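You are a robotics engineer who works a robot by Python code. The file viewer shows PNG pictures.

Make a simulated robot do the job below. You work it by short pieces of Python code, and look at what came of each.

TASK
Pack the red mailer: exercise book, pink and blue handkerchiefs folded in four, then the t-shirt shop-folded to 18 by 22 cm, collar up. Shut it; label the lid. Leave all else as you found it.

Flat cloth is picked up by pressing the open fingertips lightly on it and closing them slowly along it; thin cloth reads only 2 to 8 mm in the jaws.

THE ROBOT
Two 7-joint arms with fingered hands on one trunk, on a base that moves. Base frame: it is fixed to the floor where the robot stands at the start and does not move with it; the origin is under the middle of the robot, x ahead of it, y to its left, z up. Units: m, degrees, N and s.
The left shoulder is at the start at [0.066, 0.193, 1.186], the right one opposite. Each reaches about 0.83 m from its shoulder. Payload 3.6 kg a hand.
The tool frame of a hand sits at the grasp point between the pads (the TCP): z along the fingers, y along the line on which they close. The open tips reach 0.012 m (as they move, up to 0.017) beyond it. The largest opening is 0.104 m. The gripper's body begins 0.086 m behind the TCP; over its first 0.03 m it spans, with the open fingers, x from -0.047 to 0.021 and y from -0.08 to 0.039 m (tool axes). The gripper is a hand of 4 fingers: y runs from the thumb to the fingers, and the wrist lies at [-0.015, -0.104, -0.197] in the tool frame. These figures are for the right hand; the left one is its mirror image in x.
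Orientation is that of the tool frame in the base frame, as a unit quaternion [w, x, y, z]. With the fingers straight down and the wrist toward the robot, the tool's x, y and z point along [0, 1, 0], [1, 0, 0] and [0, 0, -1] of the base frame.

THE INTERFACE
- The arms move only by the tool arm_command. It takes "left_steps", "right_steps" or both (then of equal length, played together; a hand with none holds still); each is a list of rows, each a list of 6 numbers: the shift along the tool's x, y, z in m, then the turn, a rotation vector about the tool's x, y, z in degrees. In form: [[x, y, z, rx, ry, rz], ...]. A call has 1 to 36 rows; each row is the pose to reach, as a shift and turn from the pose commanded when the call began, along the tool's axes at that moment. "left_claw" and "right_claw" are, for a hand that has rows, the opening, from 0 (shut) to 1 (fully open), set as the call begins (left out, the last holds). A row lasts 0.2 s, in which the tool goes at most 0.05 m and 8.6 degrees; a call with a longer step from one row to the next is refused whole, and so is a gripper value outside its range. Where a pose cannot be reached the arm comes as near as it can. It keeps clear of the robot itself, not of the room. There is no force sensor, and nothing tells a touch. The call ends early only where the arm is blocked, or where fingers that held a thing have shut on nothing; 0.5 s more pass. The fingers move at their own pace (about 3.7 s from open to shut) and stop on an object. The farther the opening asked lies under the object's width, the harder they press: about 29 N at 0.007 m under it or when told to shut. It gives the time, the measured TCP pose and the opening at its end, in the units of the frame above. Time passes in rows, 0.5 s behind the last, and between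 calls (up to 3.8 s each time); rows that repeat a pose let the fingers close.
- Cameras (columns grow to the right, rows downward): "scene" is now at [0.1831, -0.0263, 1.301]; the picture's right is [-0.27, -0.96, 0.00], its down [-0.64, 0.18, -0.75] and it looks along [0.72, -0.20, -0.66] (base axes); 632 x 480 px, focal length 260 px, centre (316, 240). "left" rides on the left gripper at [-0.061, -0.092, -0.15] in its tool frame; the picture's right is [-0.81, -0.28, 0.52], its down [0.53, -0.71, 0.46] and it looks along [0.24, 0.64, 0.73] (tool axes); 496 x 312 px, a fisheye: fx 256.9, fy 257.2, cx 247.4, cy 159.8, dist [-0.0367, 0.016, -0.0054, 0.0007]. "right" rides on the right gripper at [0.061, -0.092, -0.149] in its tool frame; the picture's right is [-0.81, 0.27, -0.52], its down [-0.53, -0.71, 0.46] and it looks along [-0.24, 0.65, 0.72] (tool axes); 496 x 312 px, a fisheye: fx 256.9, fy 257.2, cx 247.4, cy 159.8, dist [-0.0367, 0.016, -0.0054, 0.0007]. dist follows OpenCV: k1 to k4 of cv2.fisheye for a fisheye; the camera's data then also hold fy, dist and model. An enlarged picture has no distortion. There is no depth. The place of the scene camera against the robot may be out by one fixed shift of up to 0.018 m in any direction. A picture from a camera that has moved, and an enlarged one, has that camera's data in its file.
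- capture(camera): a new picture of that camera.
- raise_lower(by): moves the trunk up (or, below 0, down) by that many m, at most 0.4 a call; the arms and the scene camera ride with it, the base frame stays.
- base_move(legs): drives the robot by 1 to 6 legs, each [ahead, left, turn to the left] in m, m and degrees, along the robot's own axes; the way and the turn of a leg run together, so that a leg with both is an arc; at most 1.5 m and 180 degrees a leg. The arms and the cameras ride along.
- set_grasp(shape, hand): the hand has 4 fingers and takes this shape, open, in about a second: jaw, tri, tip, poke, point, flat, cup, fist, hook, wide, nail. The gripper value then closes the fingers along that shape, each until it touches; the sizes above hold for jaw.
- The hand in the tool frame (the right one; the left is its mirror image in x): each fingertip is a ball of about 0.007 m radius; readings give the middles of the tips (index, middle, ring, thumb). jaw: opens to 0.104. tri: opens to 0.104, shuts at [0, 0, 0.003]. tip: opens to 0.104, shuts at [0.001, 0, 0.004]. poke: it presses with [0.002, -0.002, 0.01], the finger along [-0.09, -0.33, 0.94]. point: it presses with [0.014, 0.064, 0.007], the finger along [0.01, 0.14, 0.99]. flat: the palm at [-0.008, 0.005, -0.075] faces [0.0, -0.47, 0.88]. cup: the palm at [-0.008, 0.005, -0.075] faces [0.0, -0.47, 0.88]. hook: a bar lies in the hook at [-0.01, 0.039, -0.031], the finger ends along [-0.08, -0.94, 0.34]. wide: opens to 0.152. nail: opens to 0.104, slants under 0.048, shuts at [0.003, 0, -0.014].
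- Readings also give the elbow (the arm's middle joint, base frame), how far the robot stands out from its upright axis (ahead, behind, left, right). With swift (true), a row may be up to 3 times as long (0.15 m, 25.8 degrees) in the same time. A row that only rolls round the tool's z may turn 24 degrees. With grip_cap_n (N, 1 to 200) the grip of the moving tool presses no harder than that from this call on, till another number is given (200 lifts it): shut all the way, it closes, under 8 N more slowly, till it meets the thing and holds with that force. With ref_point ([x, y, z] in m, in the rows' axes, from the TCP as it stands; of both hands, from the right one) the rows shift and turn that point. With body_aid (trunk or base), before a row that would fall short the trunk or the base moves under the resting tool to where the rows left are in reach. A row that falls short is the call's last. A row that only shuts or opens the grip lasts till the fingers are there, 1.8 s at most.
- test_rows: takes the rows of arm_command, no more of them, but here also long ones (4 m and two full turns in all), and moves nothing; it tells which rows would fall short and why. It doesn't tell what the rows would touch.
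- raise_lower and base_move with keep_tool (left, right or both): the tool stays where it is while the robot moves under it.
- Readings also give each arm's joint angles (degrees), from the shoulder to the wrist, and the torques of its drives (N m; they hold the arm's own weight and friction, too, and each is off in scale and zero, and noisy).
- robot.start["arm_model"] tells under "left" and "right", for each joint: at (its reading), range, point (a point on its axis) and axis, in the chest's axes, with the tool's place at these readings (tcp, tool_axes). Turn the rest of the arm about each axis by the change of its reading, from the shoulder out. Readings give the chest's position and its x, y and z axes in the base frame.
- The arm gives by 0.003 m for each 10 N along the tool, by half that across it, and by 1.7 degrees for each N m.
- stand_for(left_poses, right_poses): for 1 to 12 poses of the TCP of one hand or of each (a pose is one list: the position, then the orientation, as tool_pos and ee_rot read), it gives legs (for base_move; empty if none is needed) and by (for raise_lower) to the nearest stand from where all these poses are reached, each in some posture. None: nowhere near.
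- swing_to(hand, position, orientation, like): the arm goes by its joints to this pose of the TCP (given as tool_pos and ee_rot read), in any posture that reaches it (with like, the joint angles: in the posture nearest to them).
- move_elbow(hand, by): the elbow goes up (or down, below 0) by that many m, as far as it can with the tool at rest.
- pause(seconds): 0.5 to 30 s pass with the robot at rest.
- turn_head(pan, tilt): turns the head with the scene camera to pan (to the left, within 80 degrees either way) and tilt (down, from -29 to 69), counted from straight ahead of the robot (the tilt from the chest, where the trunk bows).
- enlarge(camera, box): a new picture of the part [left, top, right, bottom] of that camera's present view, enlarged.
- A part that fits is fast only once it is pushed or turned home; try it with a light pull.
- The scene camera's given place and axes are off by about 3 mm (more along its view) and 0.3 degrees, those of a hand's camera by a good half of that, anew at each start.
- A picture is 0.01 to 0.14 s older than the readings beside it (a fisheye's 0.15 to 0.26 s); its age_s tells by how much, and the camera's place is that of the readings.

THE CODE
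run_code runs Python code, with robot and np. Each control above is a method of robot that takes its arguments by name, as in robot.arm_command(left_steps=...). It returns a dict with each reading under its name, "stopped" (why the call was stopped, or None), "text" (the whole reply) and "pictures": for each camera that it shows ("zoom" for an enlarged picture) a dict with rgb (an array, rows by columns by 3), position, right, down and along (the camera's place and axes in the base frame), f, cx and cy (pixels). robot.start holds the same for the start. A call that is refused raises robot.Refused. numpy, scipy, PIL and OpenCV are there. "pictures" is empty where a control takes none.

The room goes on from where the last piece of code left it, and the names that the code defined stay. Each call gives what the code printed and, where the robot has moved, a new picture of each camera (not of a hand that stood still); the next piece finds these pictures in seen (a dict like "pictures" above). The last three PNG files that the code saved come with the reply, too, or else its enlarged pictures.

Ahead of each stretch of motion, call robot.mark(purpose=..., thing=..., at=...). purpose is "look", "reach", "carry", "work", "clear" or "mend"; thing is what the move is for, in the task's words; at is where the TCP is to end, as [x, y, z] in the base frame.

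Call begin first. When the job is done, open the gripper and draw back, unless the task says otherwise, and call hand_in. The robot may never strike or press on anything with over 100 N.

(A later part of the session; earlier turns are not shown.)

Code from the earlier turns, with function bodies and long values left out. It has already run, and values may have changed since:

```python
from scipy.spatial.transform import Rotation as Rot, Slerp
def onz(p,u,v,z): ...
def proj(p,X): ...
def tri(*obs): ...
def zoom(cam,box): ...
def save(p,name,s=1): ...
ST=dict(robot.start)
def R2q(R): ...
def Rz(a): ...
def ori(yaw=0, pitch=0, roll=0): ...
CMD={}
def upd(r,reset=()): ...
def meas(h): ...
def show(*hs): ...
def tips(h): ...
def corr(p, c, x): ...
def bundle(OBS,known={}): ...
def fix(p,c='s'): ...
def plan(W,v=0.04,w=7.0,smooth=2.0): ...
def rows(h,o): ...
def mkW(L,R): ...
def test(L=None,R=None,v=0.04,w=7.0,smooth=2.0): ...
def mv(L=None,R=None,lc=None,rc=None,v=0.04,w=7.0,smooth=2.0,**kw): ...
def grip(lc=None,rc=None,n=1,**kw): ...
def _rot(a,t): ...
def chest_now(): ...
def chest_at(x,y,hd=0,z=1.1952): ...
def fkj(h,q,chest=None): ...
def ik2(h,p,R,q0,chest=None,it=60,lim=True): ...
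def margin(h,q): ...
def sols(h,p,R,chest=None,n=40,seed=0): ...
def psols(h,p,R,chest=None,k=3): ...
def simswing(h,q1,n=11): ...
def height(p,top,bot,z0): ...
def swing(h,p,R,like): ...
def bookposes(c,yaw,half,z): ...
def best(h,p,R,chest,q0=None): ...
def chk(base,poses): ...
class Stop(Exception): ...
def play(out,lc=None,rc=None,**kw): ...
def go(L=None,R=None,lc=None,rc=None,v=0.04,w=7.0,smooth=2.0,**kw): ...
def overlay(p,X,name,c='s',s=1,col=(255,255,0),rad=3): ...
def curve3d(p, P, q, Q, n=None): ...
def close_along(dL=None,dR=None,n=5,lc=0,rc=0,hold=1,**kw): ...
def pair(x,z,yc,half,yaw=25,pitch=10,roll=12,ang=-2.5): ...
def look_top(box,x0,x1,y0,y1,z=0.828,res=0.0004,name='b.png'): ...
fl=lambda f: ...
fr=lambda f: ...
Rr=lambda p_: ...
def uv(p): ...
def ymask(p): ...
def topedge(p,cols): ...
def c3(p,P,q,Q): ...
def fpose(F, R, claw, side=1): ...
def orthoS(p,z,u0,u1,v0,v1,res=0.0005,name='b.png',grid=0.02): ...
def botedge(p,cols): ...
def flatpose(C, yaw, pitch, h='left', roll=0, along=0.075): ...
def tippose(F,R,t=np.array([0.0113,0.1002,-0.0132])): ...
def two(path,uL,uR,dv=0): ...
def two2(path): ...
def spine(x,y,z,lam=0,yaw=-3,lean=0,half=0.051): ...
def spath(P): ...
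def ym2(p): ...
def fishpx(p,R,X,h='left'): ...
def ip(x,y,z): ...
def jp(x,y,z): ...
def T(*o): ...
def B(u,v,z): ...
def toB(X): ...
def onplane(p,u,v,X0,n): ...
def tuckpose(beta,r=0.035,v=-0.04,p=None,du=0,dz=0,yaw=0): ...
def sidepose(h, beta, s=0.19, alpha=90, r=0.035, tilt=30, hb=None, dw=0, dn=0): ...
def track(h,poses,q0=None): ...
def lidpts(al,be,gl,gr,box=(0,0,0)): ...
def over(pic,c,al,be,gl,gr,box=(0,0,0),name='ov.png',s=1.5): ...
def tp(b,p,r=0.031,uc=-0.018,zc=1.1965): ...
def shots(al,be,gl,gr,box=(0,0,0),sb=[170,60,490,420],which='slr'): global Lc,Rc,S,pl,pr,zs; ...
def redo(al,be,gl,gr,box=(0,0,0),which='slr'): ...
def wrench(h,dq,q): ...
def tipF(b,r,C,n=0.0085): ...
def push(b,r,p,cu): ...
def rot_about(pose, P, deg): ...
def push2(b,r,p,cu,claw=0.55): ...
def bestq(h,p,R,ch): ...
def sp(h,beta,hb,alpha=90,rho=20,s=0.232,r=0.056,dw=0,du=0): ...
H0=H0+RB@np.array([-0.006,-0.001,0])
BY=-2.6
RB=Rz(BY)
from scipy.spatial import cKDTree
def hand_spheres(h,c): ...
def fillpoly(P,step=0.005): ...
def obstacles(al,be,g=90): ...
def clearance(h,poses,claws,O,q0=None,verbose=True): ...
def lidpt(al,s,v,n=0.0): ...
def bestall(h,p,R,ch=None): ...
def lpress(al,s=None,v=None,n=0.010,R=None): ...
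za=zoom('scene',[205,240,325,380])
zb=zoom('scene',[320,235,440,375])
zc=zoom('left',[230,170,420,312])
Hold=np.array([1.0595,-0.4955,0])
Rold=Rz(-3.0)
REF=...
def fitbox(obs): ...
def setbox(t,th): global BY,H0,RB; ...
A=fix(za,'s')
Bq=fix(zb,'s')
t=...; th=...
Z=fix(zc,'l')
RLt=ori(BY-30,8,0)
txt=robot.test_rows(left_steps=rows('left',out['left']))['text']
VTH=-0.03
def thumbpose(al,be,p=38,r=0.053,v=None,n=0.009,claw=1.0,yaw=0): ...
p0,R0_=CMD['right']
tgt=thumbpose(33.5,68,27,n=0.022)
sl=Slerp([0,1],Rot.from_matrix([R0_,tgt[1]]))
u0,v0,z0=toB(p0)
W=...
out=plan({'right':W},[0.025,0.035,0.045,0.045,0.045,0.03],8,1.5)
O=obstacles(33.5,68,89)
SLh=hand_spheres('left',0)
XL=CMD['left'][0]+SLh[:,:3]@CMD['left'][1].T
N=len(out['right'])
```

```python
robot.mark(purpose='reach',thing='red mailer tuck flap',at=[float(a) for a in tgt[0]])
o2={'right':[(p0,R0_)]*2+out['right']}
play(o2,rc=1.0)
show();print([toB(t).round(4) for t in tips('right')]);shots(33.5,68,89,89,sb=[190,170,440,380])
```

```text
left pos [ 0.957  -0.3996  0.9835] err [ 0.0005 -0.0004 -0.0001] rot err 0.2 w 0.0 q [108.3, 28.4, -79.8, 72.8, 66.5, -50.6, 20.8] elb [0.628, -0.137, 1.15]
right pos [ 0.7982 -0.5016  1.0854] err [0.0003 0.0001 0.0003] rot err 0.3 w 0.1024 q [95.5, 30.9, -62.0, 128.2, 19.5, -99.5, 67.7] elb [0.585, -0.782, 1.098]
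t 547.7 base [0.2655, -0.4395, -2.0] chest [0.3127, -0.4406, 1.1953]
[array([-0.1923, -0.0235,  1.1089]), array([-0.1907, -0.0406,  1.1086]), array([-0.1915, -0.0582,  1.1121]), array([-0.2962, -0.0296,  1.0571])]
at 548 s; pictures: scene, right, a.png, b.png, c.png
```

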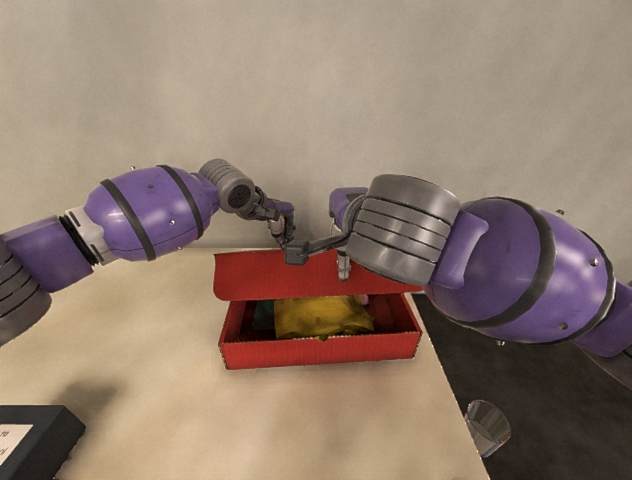

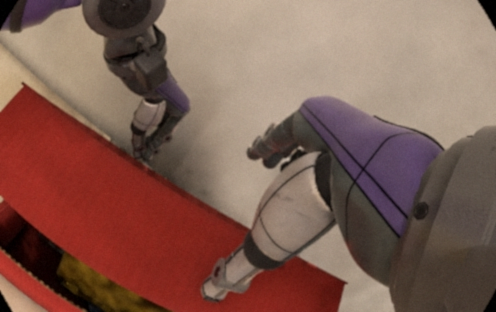

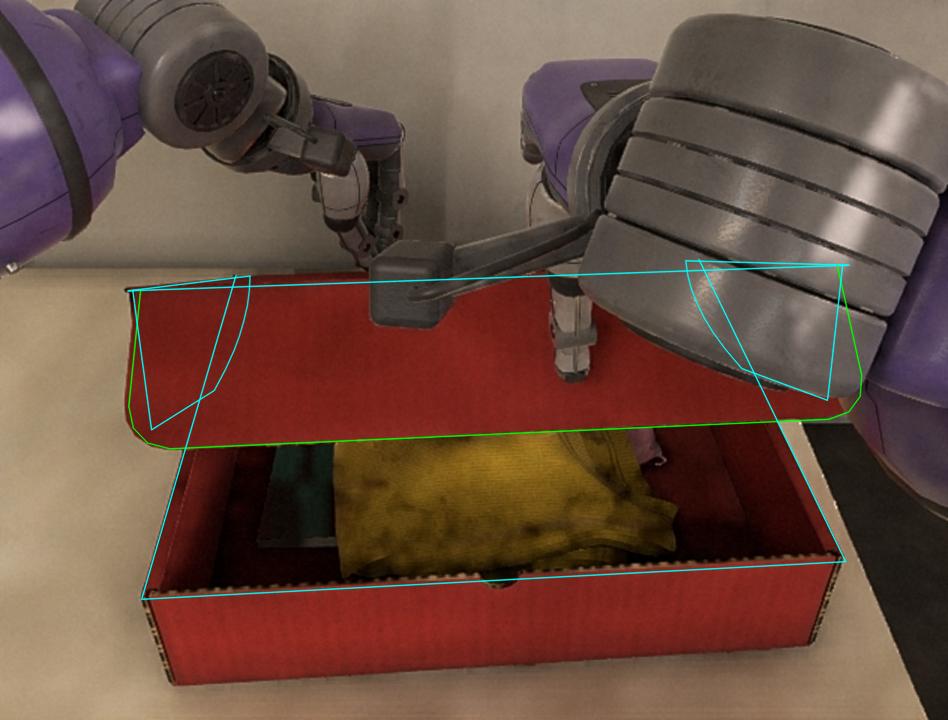

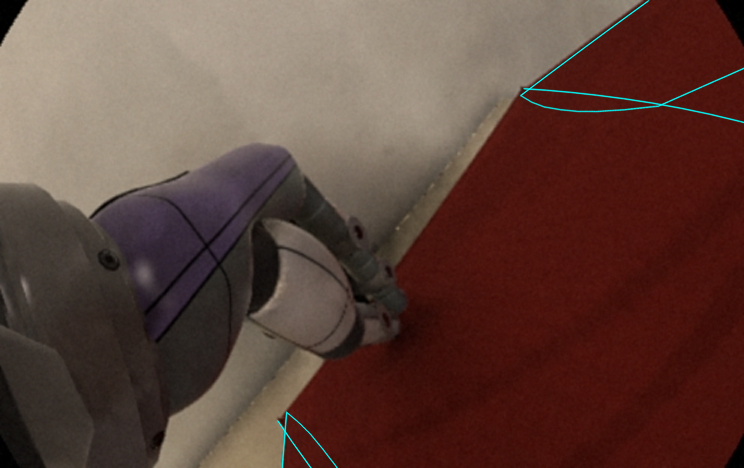

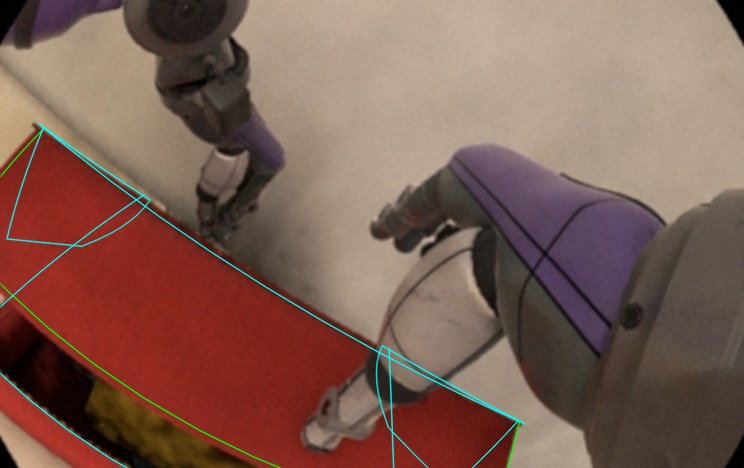

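```python
seq=[(32.5,68,27,0.009),(29,80,30,0.0075),(25.5,94,34,0.007),(22,107,38,0.007)]
LW=[lpress(a,n=n) for a,b,p,n in seq];RW=[thumbpose(a,b,p) for a,b,p,n in seq]
robot.mark(purpose='work',thing='red mailer tuck flap',at=[float(a) for a in RW[-1][0]])
go(L=LW,R=RW,v=0.011,w=5,smooth=1.5)
show();print([toB(t).round(4) for t in tips('right')],[toB(t).round(4) for t in tips('left')]);print(np.array(ST['right_fingertips']))
shots(22,103,89,89,sb=[190,190,440,390])
```

```text
left pos [ 0.9437 -0.3992  0.9622] err [0.0002 0.0001 0.0006] rot err 0.2 w 0.0 q [105.8, 30.2, -80.5, 76.8, 63.0, -49.4, 24.3] elb [0.623, -0.127, 1.139]
right pos [ 0.8057 -0.5009  1.0039] err [-0.0016  0.0007  0.0006] rot err 0.3 w 0.0971 q [83.0, 34.9, -73.9, 128.0, -8.0, -87.3, 76.0] elb [0.548, -0.798, 1.043]
t 550.1 base [0.2655, -0.4395, -2.0] chest [0.3121, -0.4406, 1.1957]
[array([-0.19  , -0.0228,  1.0365]), array([-0.1883, -0.0399,  1.0365]), array([-0.1897, -0.0575,  1.0397]), array([-0.2833, -0.0295,  0.9666])] [array([-0.0997,  0.0615,  0.9592]), array([-0.0901,  0.078 ,  0.9601]), array([-0.099 ,  0.1002,  1.0229]), array([-0.1012,  0.0724,  0.9607])]
[[ 0.0063  0.0571  0.003 ]
 [-0.0108  0.0584  0.004 ]
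 [-0.0284  0.0592  0.0005]
 [-0.0001 -0.0595  0.0011]]
at 550 s; pictures: scene, right, left, a.png, b.png, c.png
```

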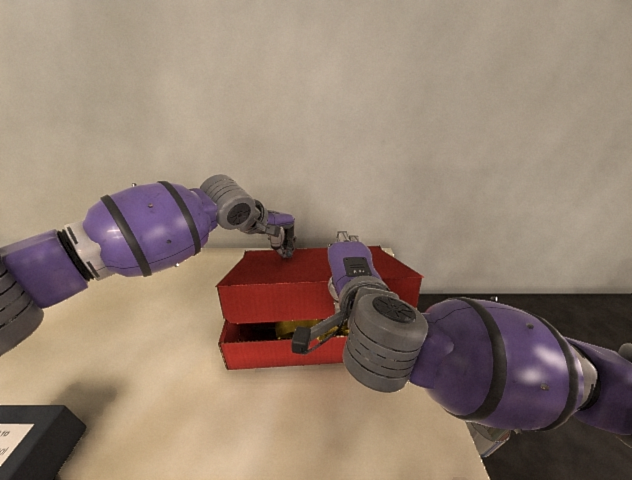

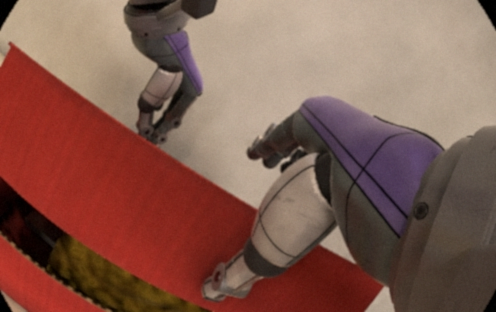

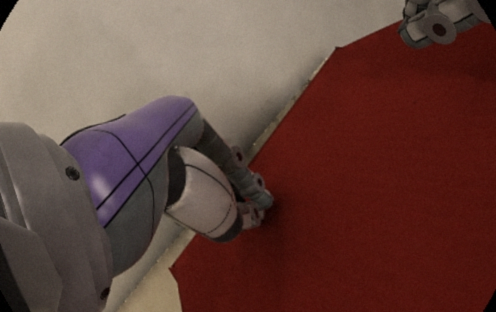

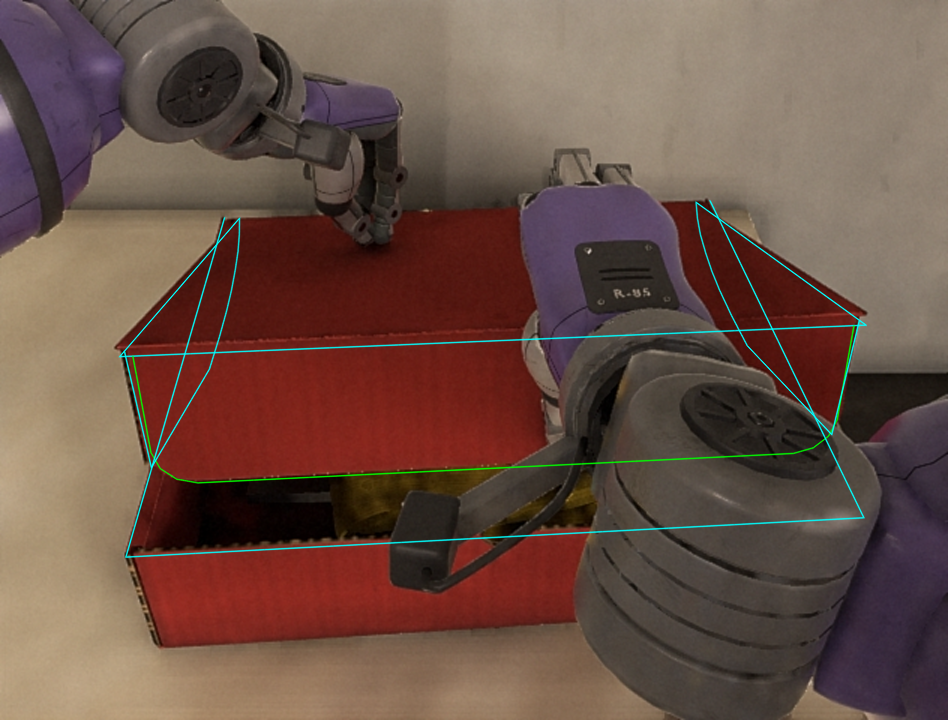

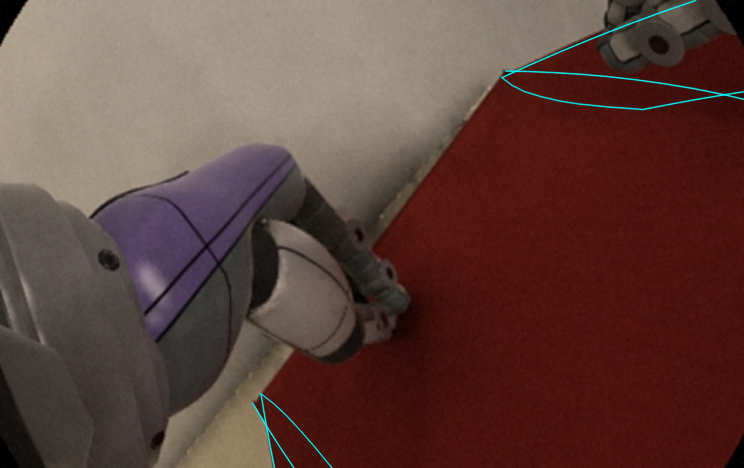

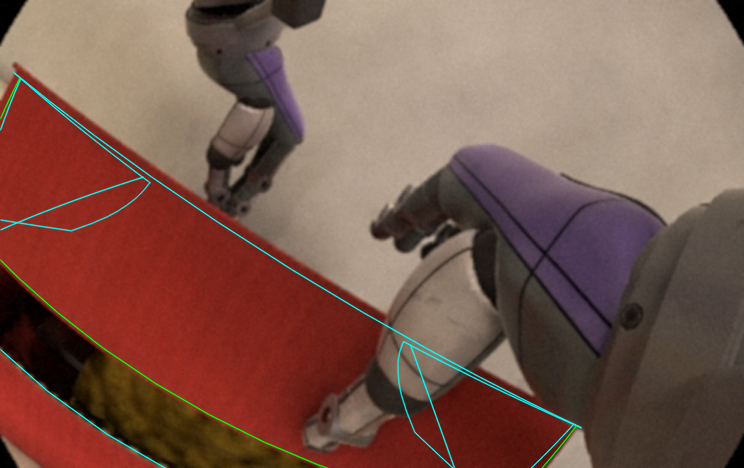

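```python
seq=[(19,109,39,0.007),(15.5,109,40,0.007),(12.3,107,41,0.007)]
LW=[lpress(a,n=n) for a,b,p,n in seq];RW=[thumbpose(a,b,p,r=0.052) for a,b,p,n in seq]
robot.mark(purpose='work',thing='red mailer tuck flap',at=[float(a) for a in RW[-1][0]])
go(L=LW,R=RW,v=0.009,w=5,smooth=1.5)
show();print([toB(t).round(4) for t in tips('right')],[toB(t).round(4) for t in tips('left')])
shots(12.8,103,89,89,sb=[190,190,440,390],which='s')
save(zoom('right',[0,150,250,312]),'b.png',1.5);save(zoom('scene',[210,290,320,380]),'c.png',1.3)
```

```text
left pos [ 0.9369 -0.3991  0.9453] err [-0.0001  0.0002  0.002 ] rot err 0.2 w 0.0 q [103.9, 31.0, -80.8, 78.5, 60.6, -48.3, 26.1] elb [0.619, -0.123, 1.129]
right pos [ 0.7986 -0.5014  0.9584] err [-0.0013  0.0002 -0.0002] rot err 0.3 w 0.0926 q [77.3, 35.7, -79.0, 125.6, -19.9, -83.7, 81.2] elb [0.53, -0.8, 1.02]
t 552.0 base [0.2655, -0.4395, -2.0] chest [0.312, -0.4405, 1.1955]
[array([-0.1988, -0.0234,  0.9934]), array([-0.1972, -0.0405,  0.9935]), array([-0.1988, -0.0581,  0.9966]), array([-0.2877, -0.0294,  0.9198])] [array([-0.1065,  0.0616,  0.9423]), array([-0.0971,  0.0782,  0.9418]), array([-0.1036,  0.099 ,  1.0094]), array([-0.1054,  0.0714,  0.9434])]
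at 553 s; pictures: scene, right, left, a.png, b.png, c.png
```

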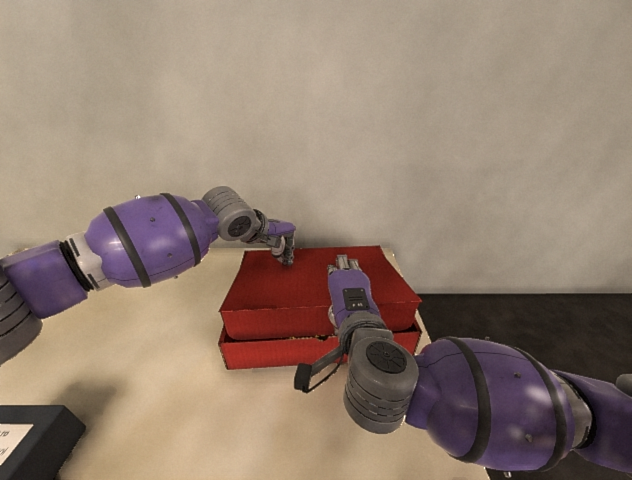

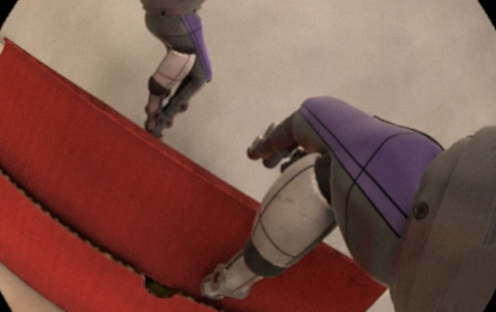

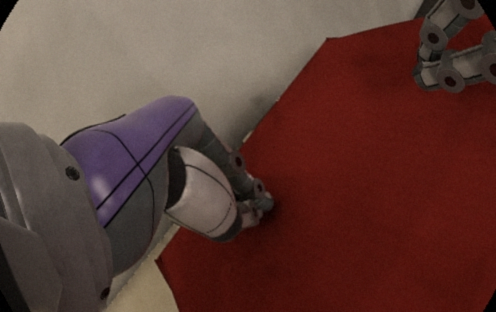

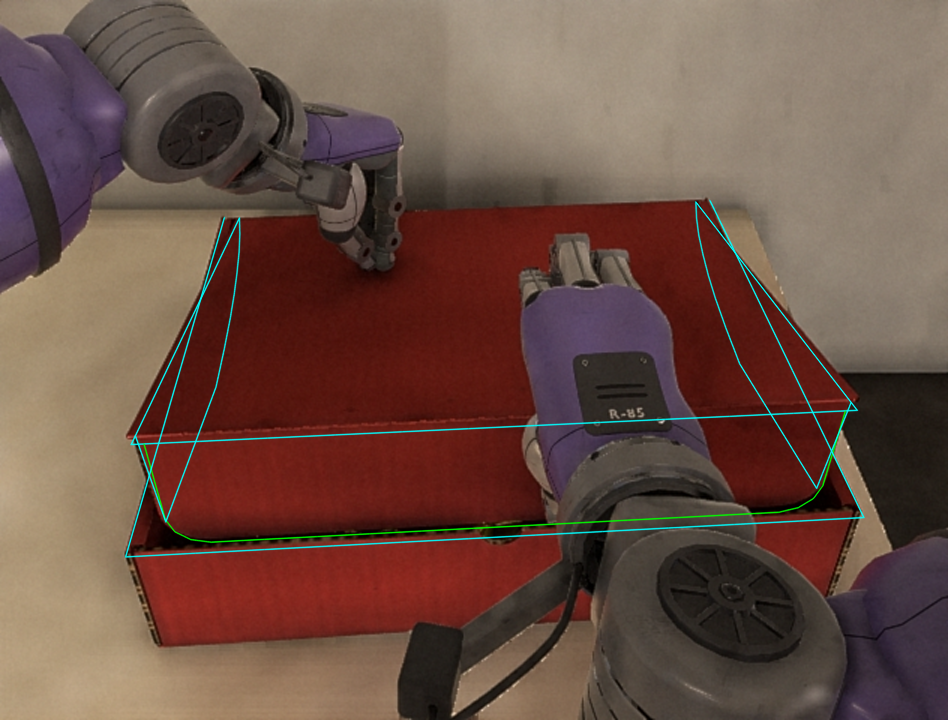

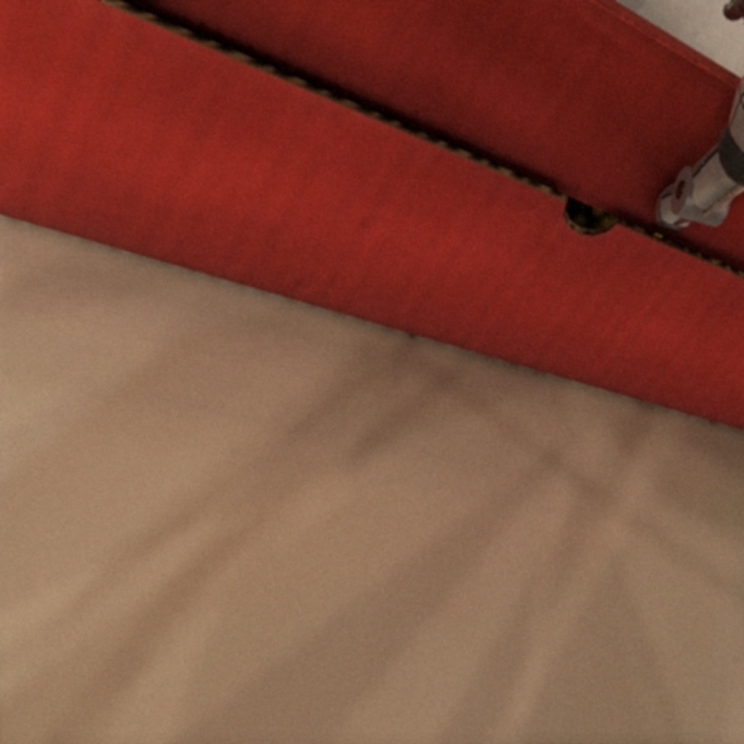

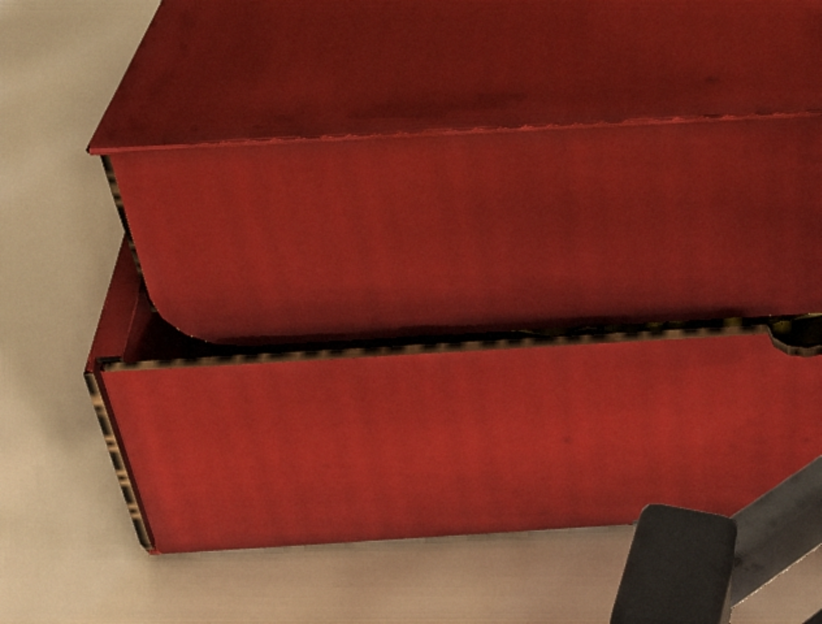

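```python
p0,R0_=CMD['right']
def fingpose(u,v,z,p): return fpose(B(u,v,z),ori(BY,p,0),1.0,1)
RW=[(p0+RB@np.array([-0.014,0,0.003]),R0_),fingpose(-0.243,-0.03,0.968,28),fingpose(-0.262,-0.03,0.932,18),fingpose(-0.263,-0.03,0.917,16)]
LW=[lpress(9,n=0.007),lpress(4,n=0.006),lpress(0.5,n=0.006),lpress(0,n=0.0065)]
robot.mark(purpose='work',thing='red mailer lid',at=[float(a) for a in RW[-1][0]])
go(L=LW,R=RW,v=[0.005,0.018,0.015,0.007],w=5,smooth=1.5)
show();print([toB(t).round(4) for t in tips('right')],[toB(t).round(4) for t in tips('left')])
shots(0,90,89,89,sb=[190,190,440,390],which='s')
save(zoom('right',[0,100,250,312]),'b.png',1.5);save(zoom('scene',[210,290,320,380]),'c.png',1.3)
```

```text
left pos [ 0.9337 -0.4001  0.9206] err [ 0.0003 -0.0008  0.0022] rot err 0.3 w 0.0 q [101.3, 30.9, -81.3, 78.4, 57.9, -46.1, 27.4] elb [0.616, -0.124, 1.117]
right pos [ 0.7211 -0.5018  0.9056] err [-0.0008  0.0005  0.001 ] rot err 0.3 w 0.0972 q [74.9, 35.7, -74.8, 132.7, 4.7, -94.6, 76.8] elb [0.524, -0.801, 1.013]
t 556.3 base [0.2655, -0.4395, -2.0] chest [0.3121, -0.4406, 1.1959]
[array([-0.2664, -0.0238,  0.9183]), array([-0.2638, -0.0404,  0.9196]), array([-0.2645, -0.0579,  0.9214]), array([-0.3788, -0.0291,  0.8879])] [array([-0.1104,  0.0629,  0.9178]), array([-0.1003,  0.0757,  0.9175]), array([-0.1069,  0.0982,  0.9847]), array([-0.1093,  0.0717,  0.9187])]
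at 557 s; pictures: scene, right, left, a.png, b.png, c.png
```

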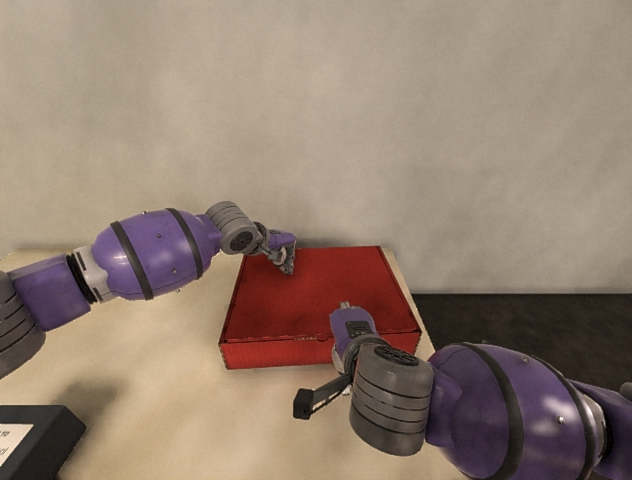

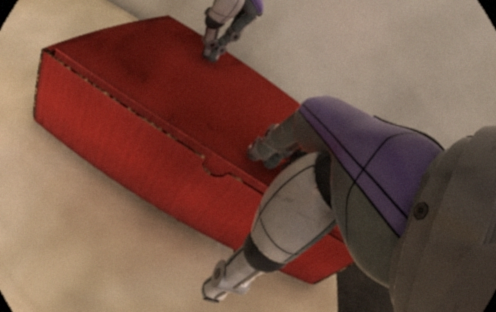

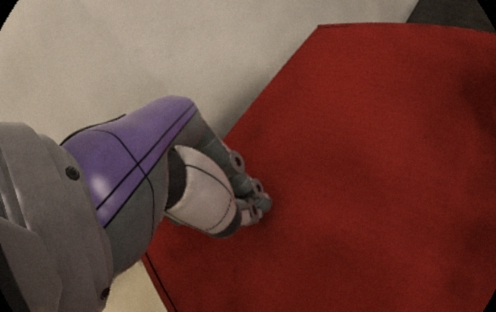

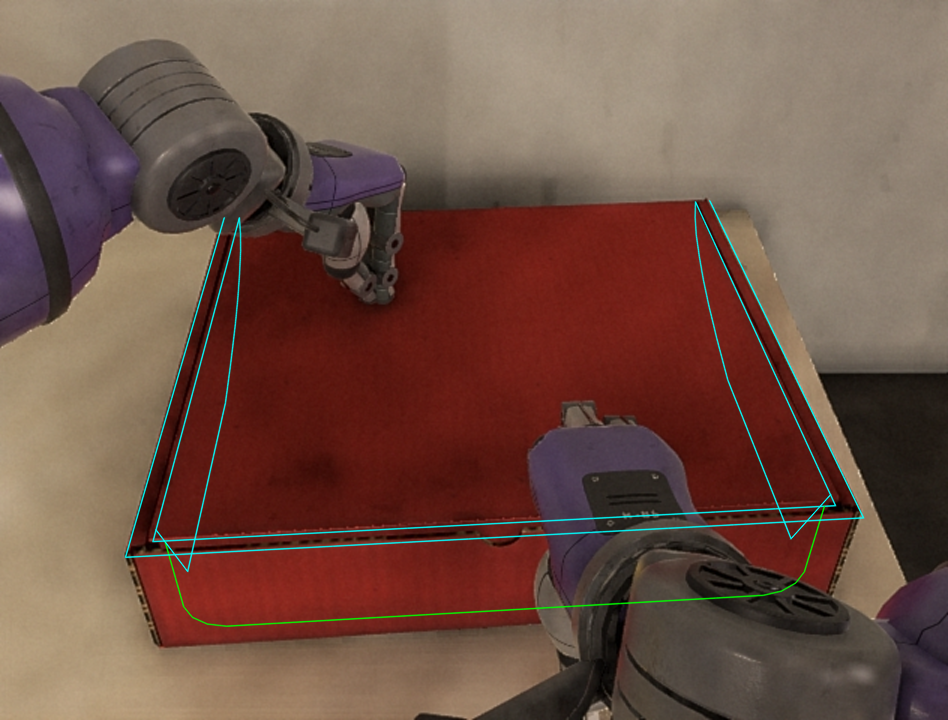

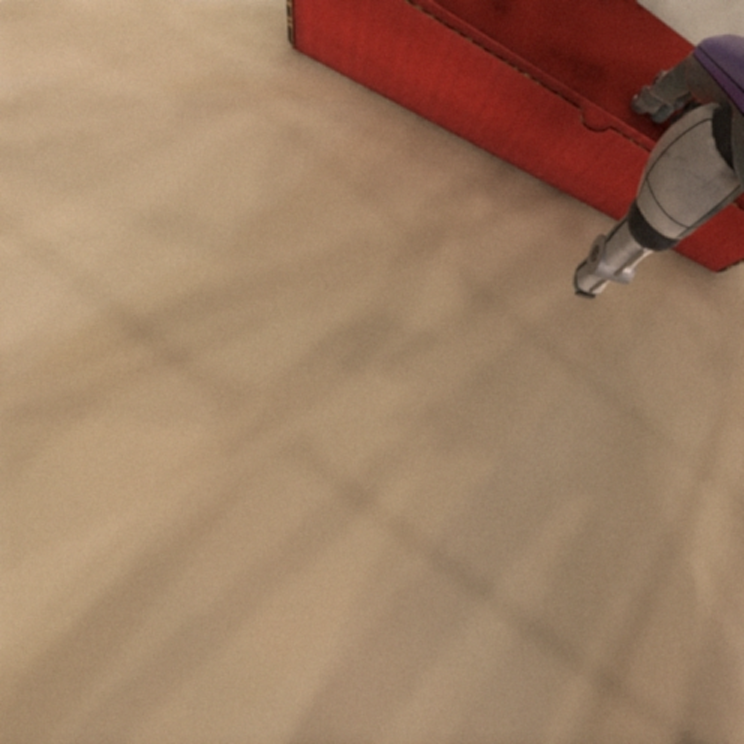

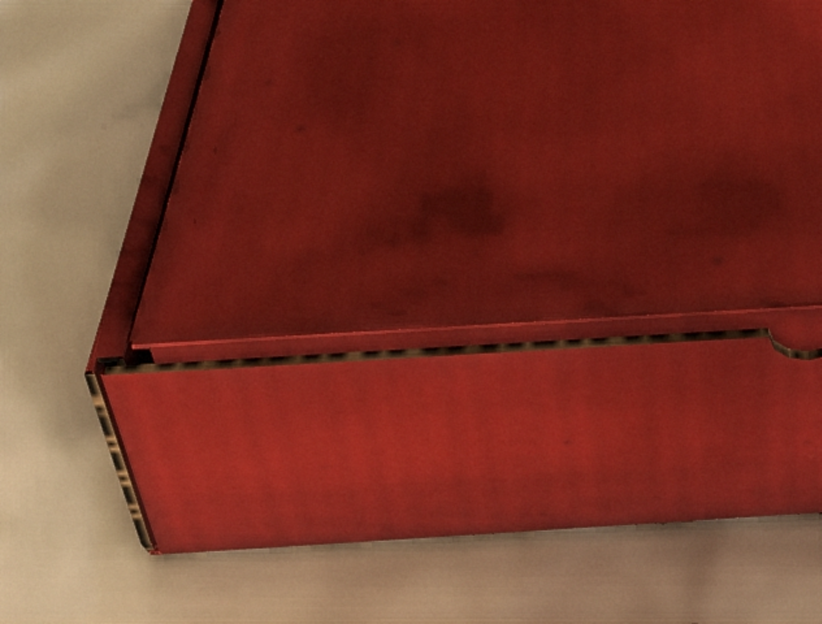

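```python
save(zoom('right',[30,30,290,230]),'a.png',1.5)
def bestany(h,p,R,ch=None):
    res=[]
    for q1 in(-20,40,90):
      for q3 in(-110,-60,-10,40):
        for q5,q7 in((60,40),(0,100),(-60,100),(90,0)):
            q,P=ik2(h,np.array(p,float),R,[q1,45,q3,100,q5,-60,q7],ch,it=40)
            if q is not None and q[5]<0: res.append((margin(h,q).min(),q,P))
    return max(res,key=lambda x:x[0]) if res else None
for x in(0.47,0.532):
  for yaw,pit in((-3.5,90),(-3.5,75),(-3.5,60),(20,80),(45,80),(86,80)):
    b=bestany('left',[x,-0.008,0.897],ori(yaw,pit,0));print(x,yaw,pit,None if b is None else (int(b[0]),b[1].round(0),b[2][3].round(2),b[2][5].round(2)))
print(ST['stands out'])
```

```text
0.47 -3.5 90 (16, array([   6.,   -6.,   78.,   85.,  146.,  -93., -105.]), array([ 0.24, -0.25,  0.89]), array([0.27, 0.02, 0.79]))
0.47 -3.5 75 (16, array([  -5.,   -7.,   72.,   97.,  143.,  -80., -104.]), array([ 0.18, -0.25,  0.92]), array([0.25, 0.02, 0.85]))
0.47 -3.5 60 (19, array([ -19.,   -4.,   65.,  108.,  140.,  -65., -101.]), array([ 0.12, -0.23,  0.96]), array([0.25, 0.02, 0.91]))
0.47 20 80 (13, array([ -45.,   45.,   -1.,  106., -117.,  -93.,  158.]), array([ 0.14, -0.02,  1.09]), array([ 0.27, -0.07,  0.83]))
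0.47 45 80 (29, array([ -35.,   16.,    8.,  115., -120.,  -76.,  143.]), array([ 0.09, -0.15,  1.02]), array([ 0.31, -0.15,  0.83]))
0.47 86 80 (19, array([ -11.,   -3.,    9.,  114., -116.,  -86.,  107.]), array([ 0.17, -0.26,  0.92]), array([ 0.44, -0.22,  0.83]))
0.532 -3.5 90 (18, array([   8.,   -4.,   69.,   87.,  146.,  -85., -111.]), array([ 0.25, -0.24,  0.89]), array([0.34, 0.02, 0.79]))
0.532 -3.5 75 (19, array([  -5.,   -2.,   62.,   99.,  144.,  -69., -109.]), array([ 0.19, -0.23,  0.91]), array([0.32, 0.02, 0.85]))
0.532 -3.5 60 (25, array([ -17.,    2.,   57.,  110.,  139.,  -53., -101.]), array([ 0.14, -0.21,  0.95]), array([0.31, 0.02, 0.91]))
0.532 20 80 (18, array([ -37.,   47.,   -1.,  107., -113.,  -86.,  154.]), array([ 0.17, -0.01,  1.06]), array([ 0.33, -0.07,  0.83]))
0.532 45 80 (29, array([ -25.,   16.,    9.,  115., -118.,  -69.,  136.]), array([ 0.12, -0.15,  0.98]), array([ 0.37, -0.15,  0.83]))
0.532 86 80 (25, array([  -1.,    2.,    5.,  109., -113.,  -89.,  100.]), array([ 0.22, -0.23,  0.9 ]), array([ 0.5 , -0.22,  0.83]))
[0.71, 0.26, 0.4, 0.42]
at 557 s; pictures: a.png
```

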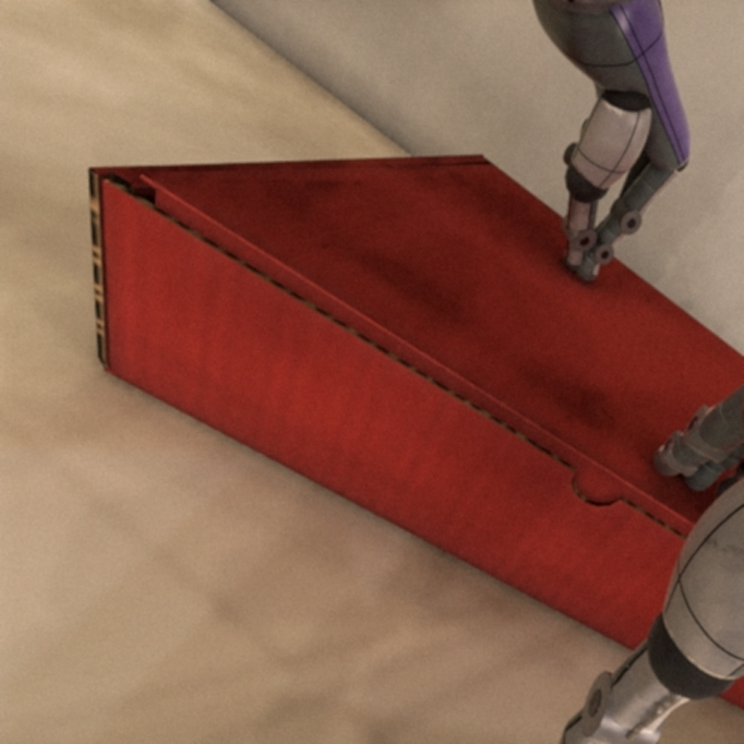

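```python
def bestnat(h,p,R,ch=None):
    res=[]
    for q1 in(20,70):
      for q3 in(-80,-40,-10):
        for q5,q7 in((0,60),(-60,100)):
            q,P=ik2(h,np.array(p,float),R,[q1,35,q3,100,q5,-60,q7],ch,it=40)
            if q is not None and q[5]<0 and q[6]>-20: res.append((margin(h,q).min(),q,P))
    return max(res,key=lambda x:x[0]) if res else None
for bx,by in((0.15,-0.30),(0.10,-0.30),(0.05,-0.30),(0.10,-0.20),(0.05,-0.20),(0.0,-0.25)):
    ch=chest_at(bx,by,-2)
    for x in(0.48,0.532):
      o=[]
      for yaw,pit in((-3.5,85),(-3.5,65)):
        b=bestnat('left',[x,-0.008,0.897],ori(yaw,pit,0),ch);o.append(None if b is None else (int(b[0]),b[1].round(0).tolist()))
      print(bx,by,x,o)
print(robot.stand_for(left_poses=[[0.48,-0.005,0.897]+R2q(ori(-3.5,80,0)),[0.532,-0.008,0.897]+R2q(ori(-3.5,80,0))])['text'])
```

```text
0.15 -0.3 0.48 [(24, [-7.0, 62.0, -38.0, 108.0, -119.0, -91.0, 148.0]), (18, [-37.0, 55.0, -3.0, 125.0, -114.0, -60.0, 146.0])]
0.15 -0.3 0.532 [(25, [10.0, 64.0, -50.0, 105.0, -111.0, -90.0, 147.0]), (21, [-26.0, 46.0, 1.0, 123.0, -116.0, -43.0, 149.0])]
0.1 -0.3 0.48 [(25, [9.0, 64.0, -50.0, 105.0, -111.0, -90.0, 147.0]), (20, [-26.0, 46.0, 2.0, 123.0, -116.0, -43.0, 149.0])]
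0.1 -0.3 0.532 [(24, [28.0, 65.0, -64.0, 101.0, -104.0, -89.0, 147.0]), (24, [-14.0, 45.0, -1.0, 119.0, -112.0, -36.0, 146.0])]
0.05 -0.3 0.48 [(25, [28.0, 65.0, -65.0, 102.0, -104.0, -89.0, 147.0]), (24, [-15.0, 45.0, -1.0, 119.0, -112.0, -36.0, 146.0])]
0.05 -0.3 0.532 [(23, [48.0, 63.0, -82.0, 96.0, -96.0, -90.0, 149.0]), (29, [-2.0, 47.0, -7.0, 114.0, -104.0, -34.0, 142.0])]
0.1 -0.2 0.48 [(33, [8.0, 49.0, -46.0, 111.0, -120.0, -78.0, 135.0]), (15, [-13.0, 43.0, -21.0, 129.0, -107.0, -47.0, 124.0])]
0.1 -0.2 0.532 [(37, [22.0, 50.0, -55.0, 106.0, -111.0, -78.0, 134.0]), (19, [-4.0, 39.0, -19.0, 125.0, -101.0, -39.0, 120.0])]
0.05 -0.2 0.48 [(36, [22.0, 50.0, -55.0, 107.0, -112.0, -78.0, 134.0]), (19, [-4.0, 39.0, -19.0, 125.0, -101.0, -40.0, 121.0])]
0.05 -0.2 0.532 [(35, [30.0, 48.0, -55.0, 101.0, -108.0, -74.0, 136.0]), (24, [9.0, 42.0, -26.0, 119.0, -91.0, -41.0, 117.0])]
0.0 -0.25 0.48 [(30, [37.0, 57.0, -67.0, 99.0, -102.0, -83.0, 141.0]), (26, [0.0, 38.0, -9.0, 118.0, -103.0, -29.0, 131.0])]
0.0 -0.25 0.532 [(28, [53.0, 54.0, -80.0, 92.0, -94.0, -84.0, 144.0]), (33, [11.0, 32.0, -8.0, 111.0, -104.0, -22.0, 130.0])]
legs: []
by: 0.0
at 557 s; pictures: scene
```

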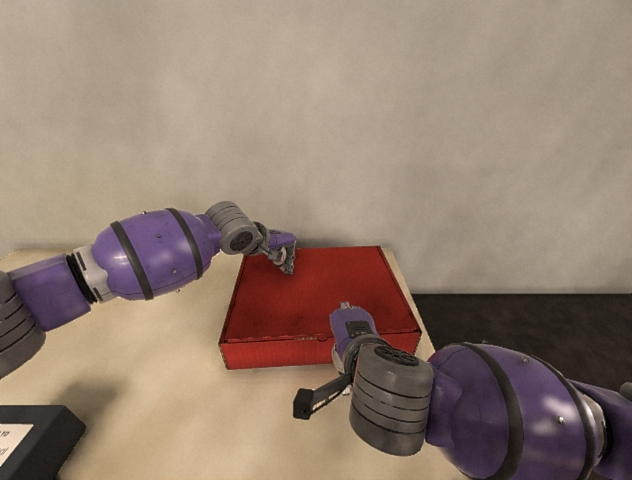

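```python
pL,RL_=CMD['left'];pR,RR_=CMD['right']
robot.mark(purpose='clear',thing='red mailer lid',at=[float(a) for a in pL+[0,0,0.09]])
go(L=[(pL+[0,0,0.025],RL_),(pL+[-0.03,0.02,0.09],ori(-20,25,0))],R=[(pR+[0,0,0.025],RR_),(pR+[0.05,-0.06,0.085],ori(8,22,0))],v=0.03,lc=0.3)
show()
shots(0,90,89,89,sb=[190,190,440,390],which='s');save(zoom('scene',[210,290,320,380]),'c.png',1.3)
```

```text
left pos [ 0.9039 -0.3799  1.0086] err [ 0.0005 -0.0006  0.0002] rot err 0.3 w 0.0315 q [99.1, 43.3, -75.1, 105.5, 30.8, -52.7, 56.7] elb [0.582, -0.064, 1.12]
right pos [ 0.7719 -0.5621  0.9906] err [0.     0.0002 0.001 ] rot err 0.1 w 0.0955 q [82.8, 50.5, -63.8, 134.1, 20.4, -78.0, 65.9] elb [0.503, -0.865, 1.075]
t 558.4 base [0.2655, -0.4395, -2.0] chest [0.3128, -0.4406, 1.1954]
at 559 s; pictures: scene, right, left, a.png, c.png
```

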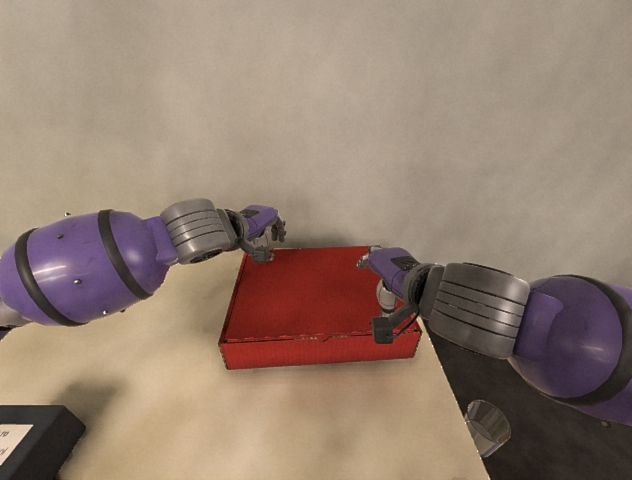

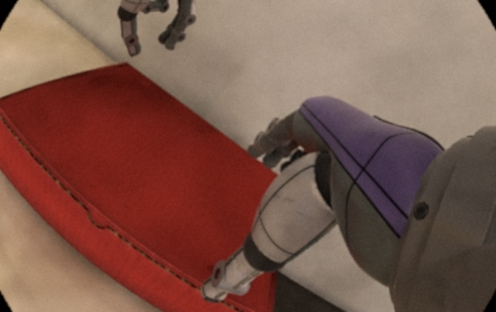

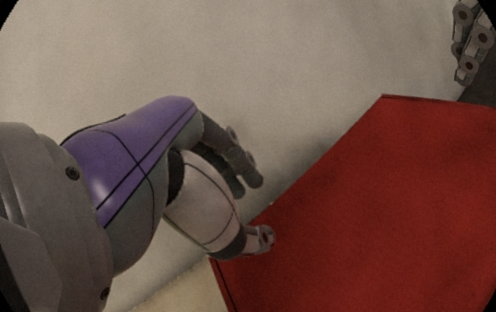

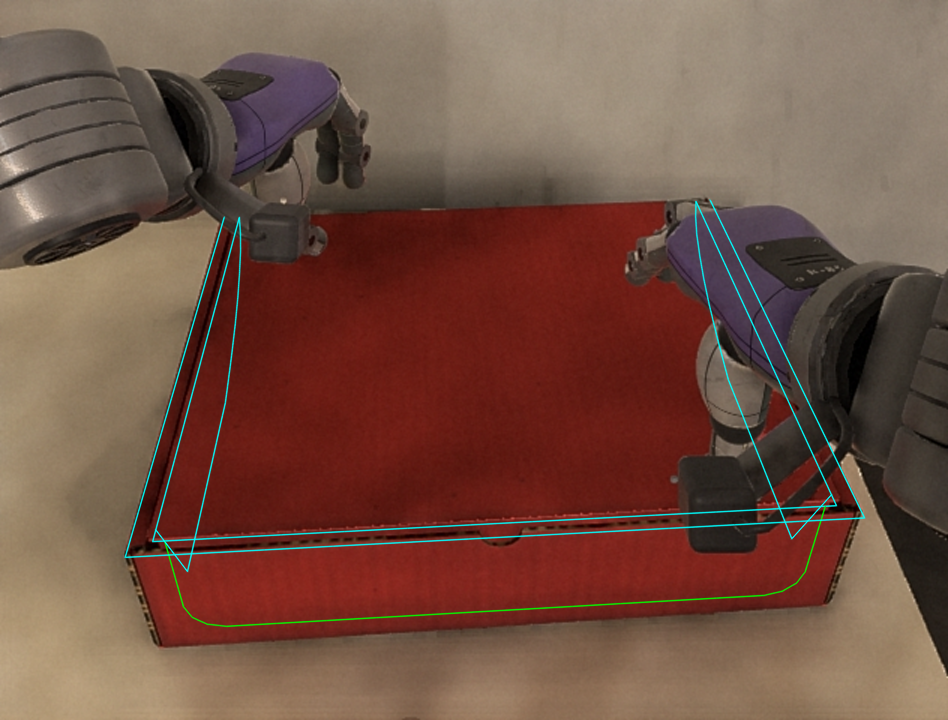

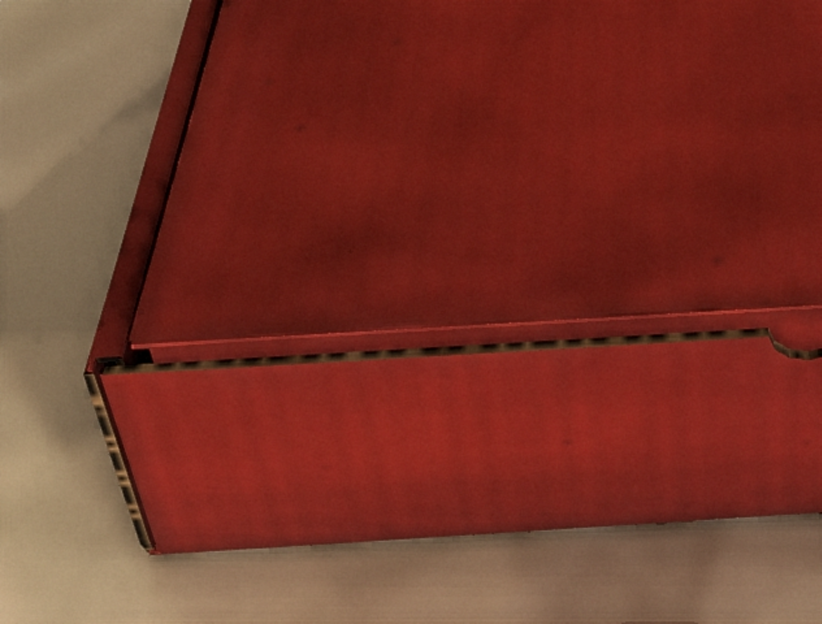

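```python
d=Rz(2.0)@np.array([0.05-0.2655,-0.22+0.4395,0])
robot.mark(purpose='reach',thing='label',at=[0.46,-0.005,0.92])
r=upd(robot.base_move(legs=[[float(d[0]),float(d[1]),0]]),('left','right'))
r=upd(robot.turn_head(pan=15,tilt=42))
show()
ps=robot.capture(camera='scene')['pictures']['scene'];print(proj(fix(ps,'s'),[[0.52,-0.045,0.897],[0.64,0.024,0.897]]))
```

```text
left pos [ 0.6877 -0.1618  1.008 ] err [-0.0007  0.0013  0.0002] rot err 0.1 w 0.0315 q [99.1, 43.4, -75.1, 105.4, 30.9, -52.6, 56.6] elb [0.364, 0.152, 1.12]
right pos [ 0.5566 -0.3447  0.9902] err [-0.0007  0.0011  0.0003] rot err 0.2 w 0.0955 q [82.7, 50.4, -63.9, 134.1, 20.3, -78.0, 66.0] elb [0.29, -0.649, 1.075]
t 563.1 base [0.052, -0.2214, -1.8] chest [0.097, -0.2256, 1.1954]
[[273.9788 282.2491]
 [263.9106 237.9342]]
at 563 s; pictures: scene, right, left
```

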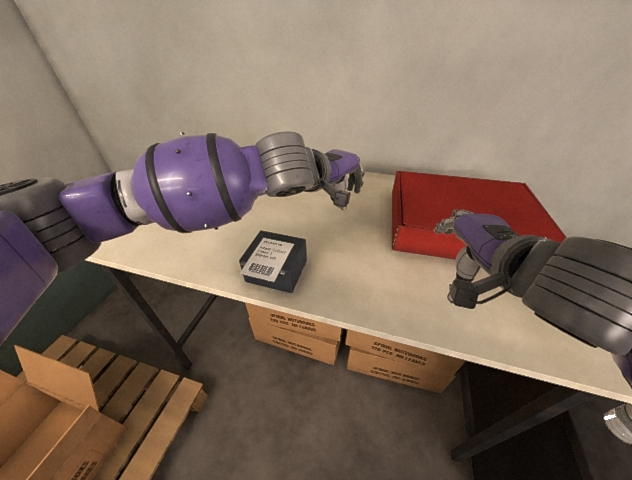

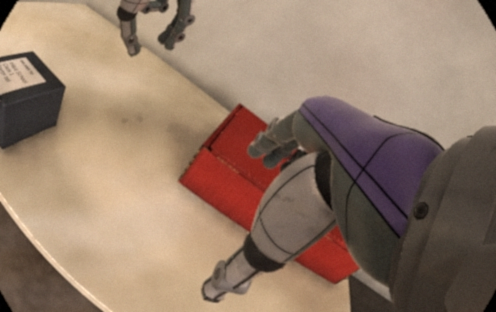

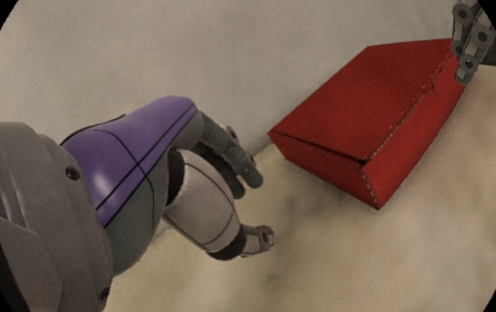

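```python
zs=zoom('scene',[228,222,322,298]);save(zs,'a.png',1.6)
zr=zoom('right',[0,40,90,160]);save(zr,'b.png',1.6)
```

```text
at 566 s; pictures: a.png, b.png
```

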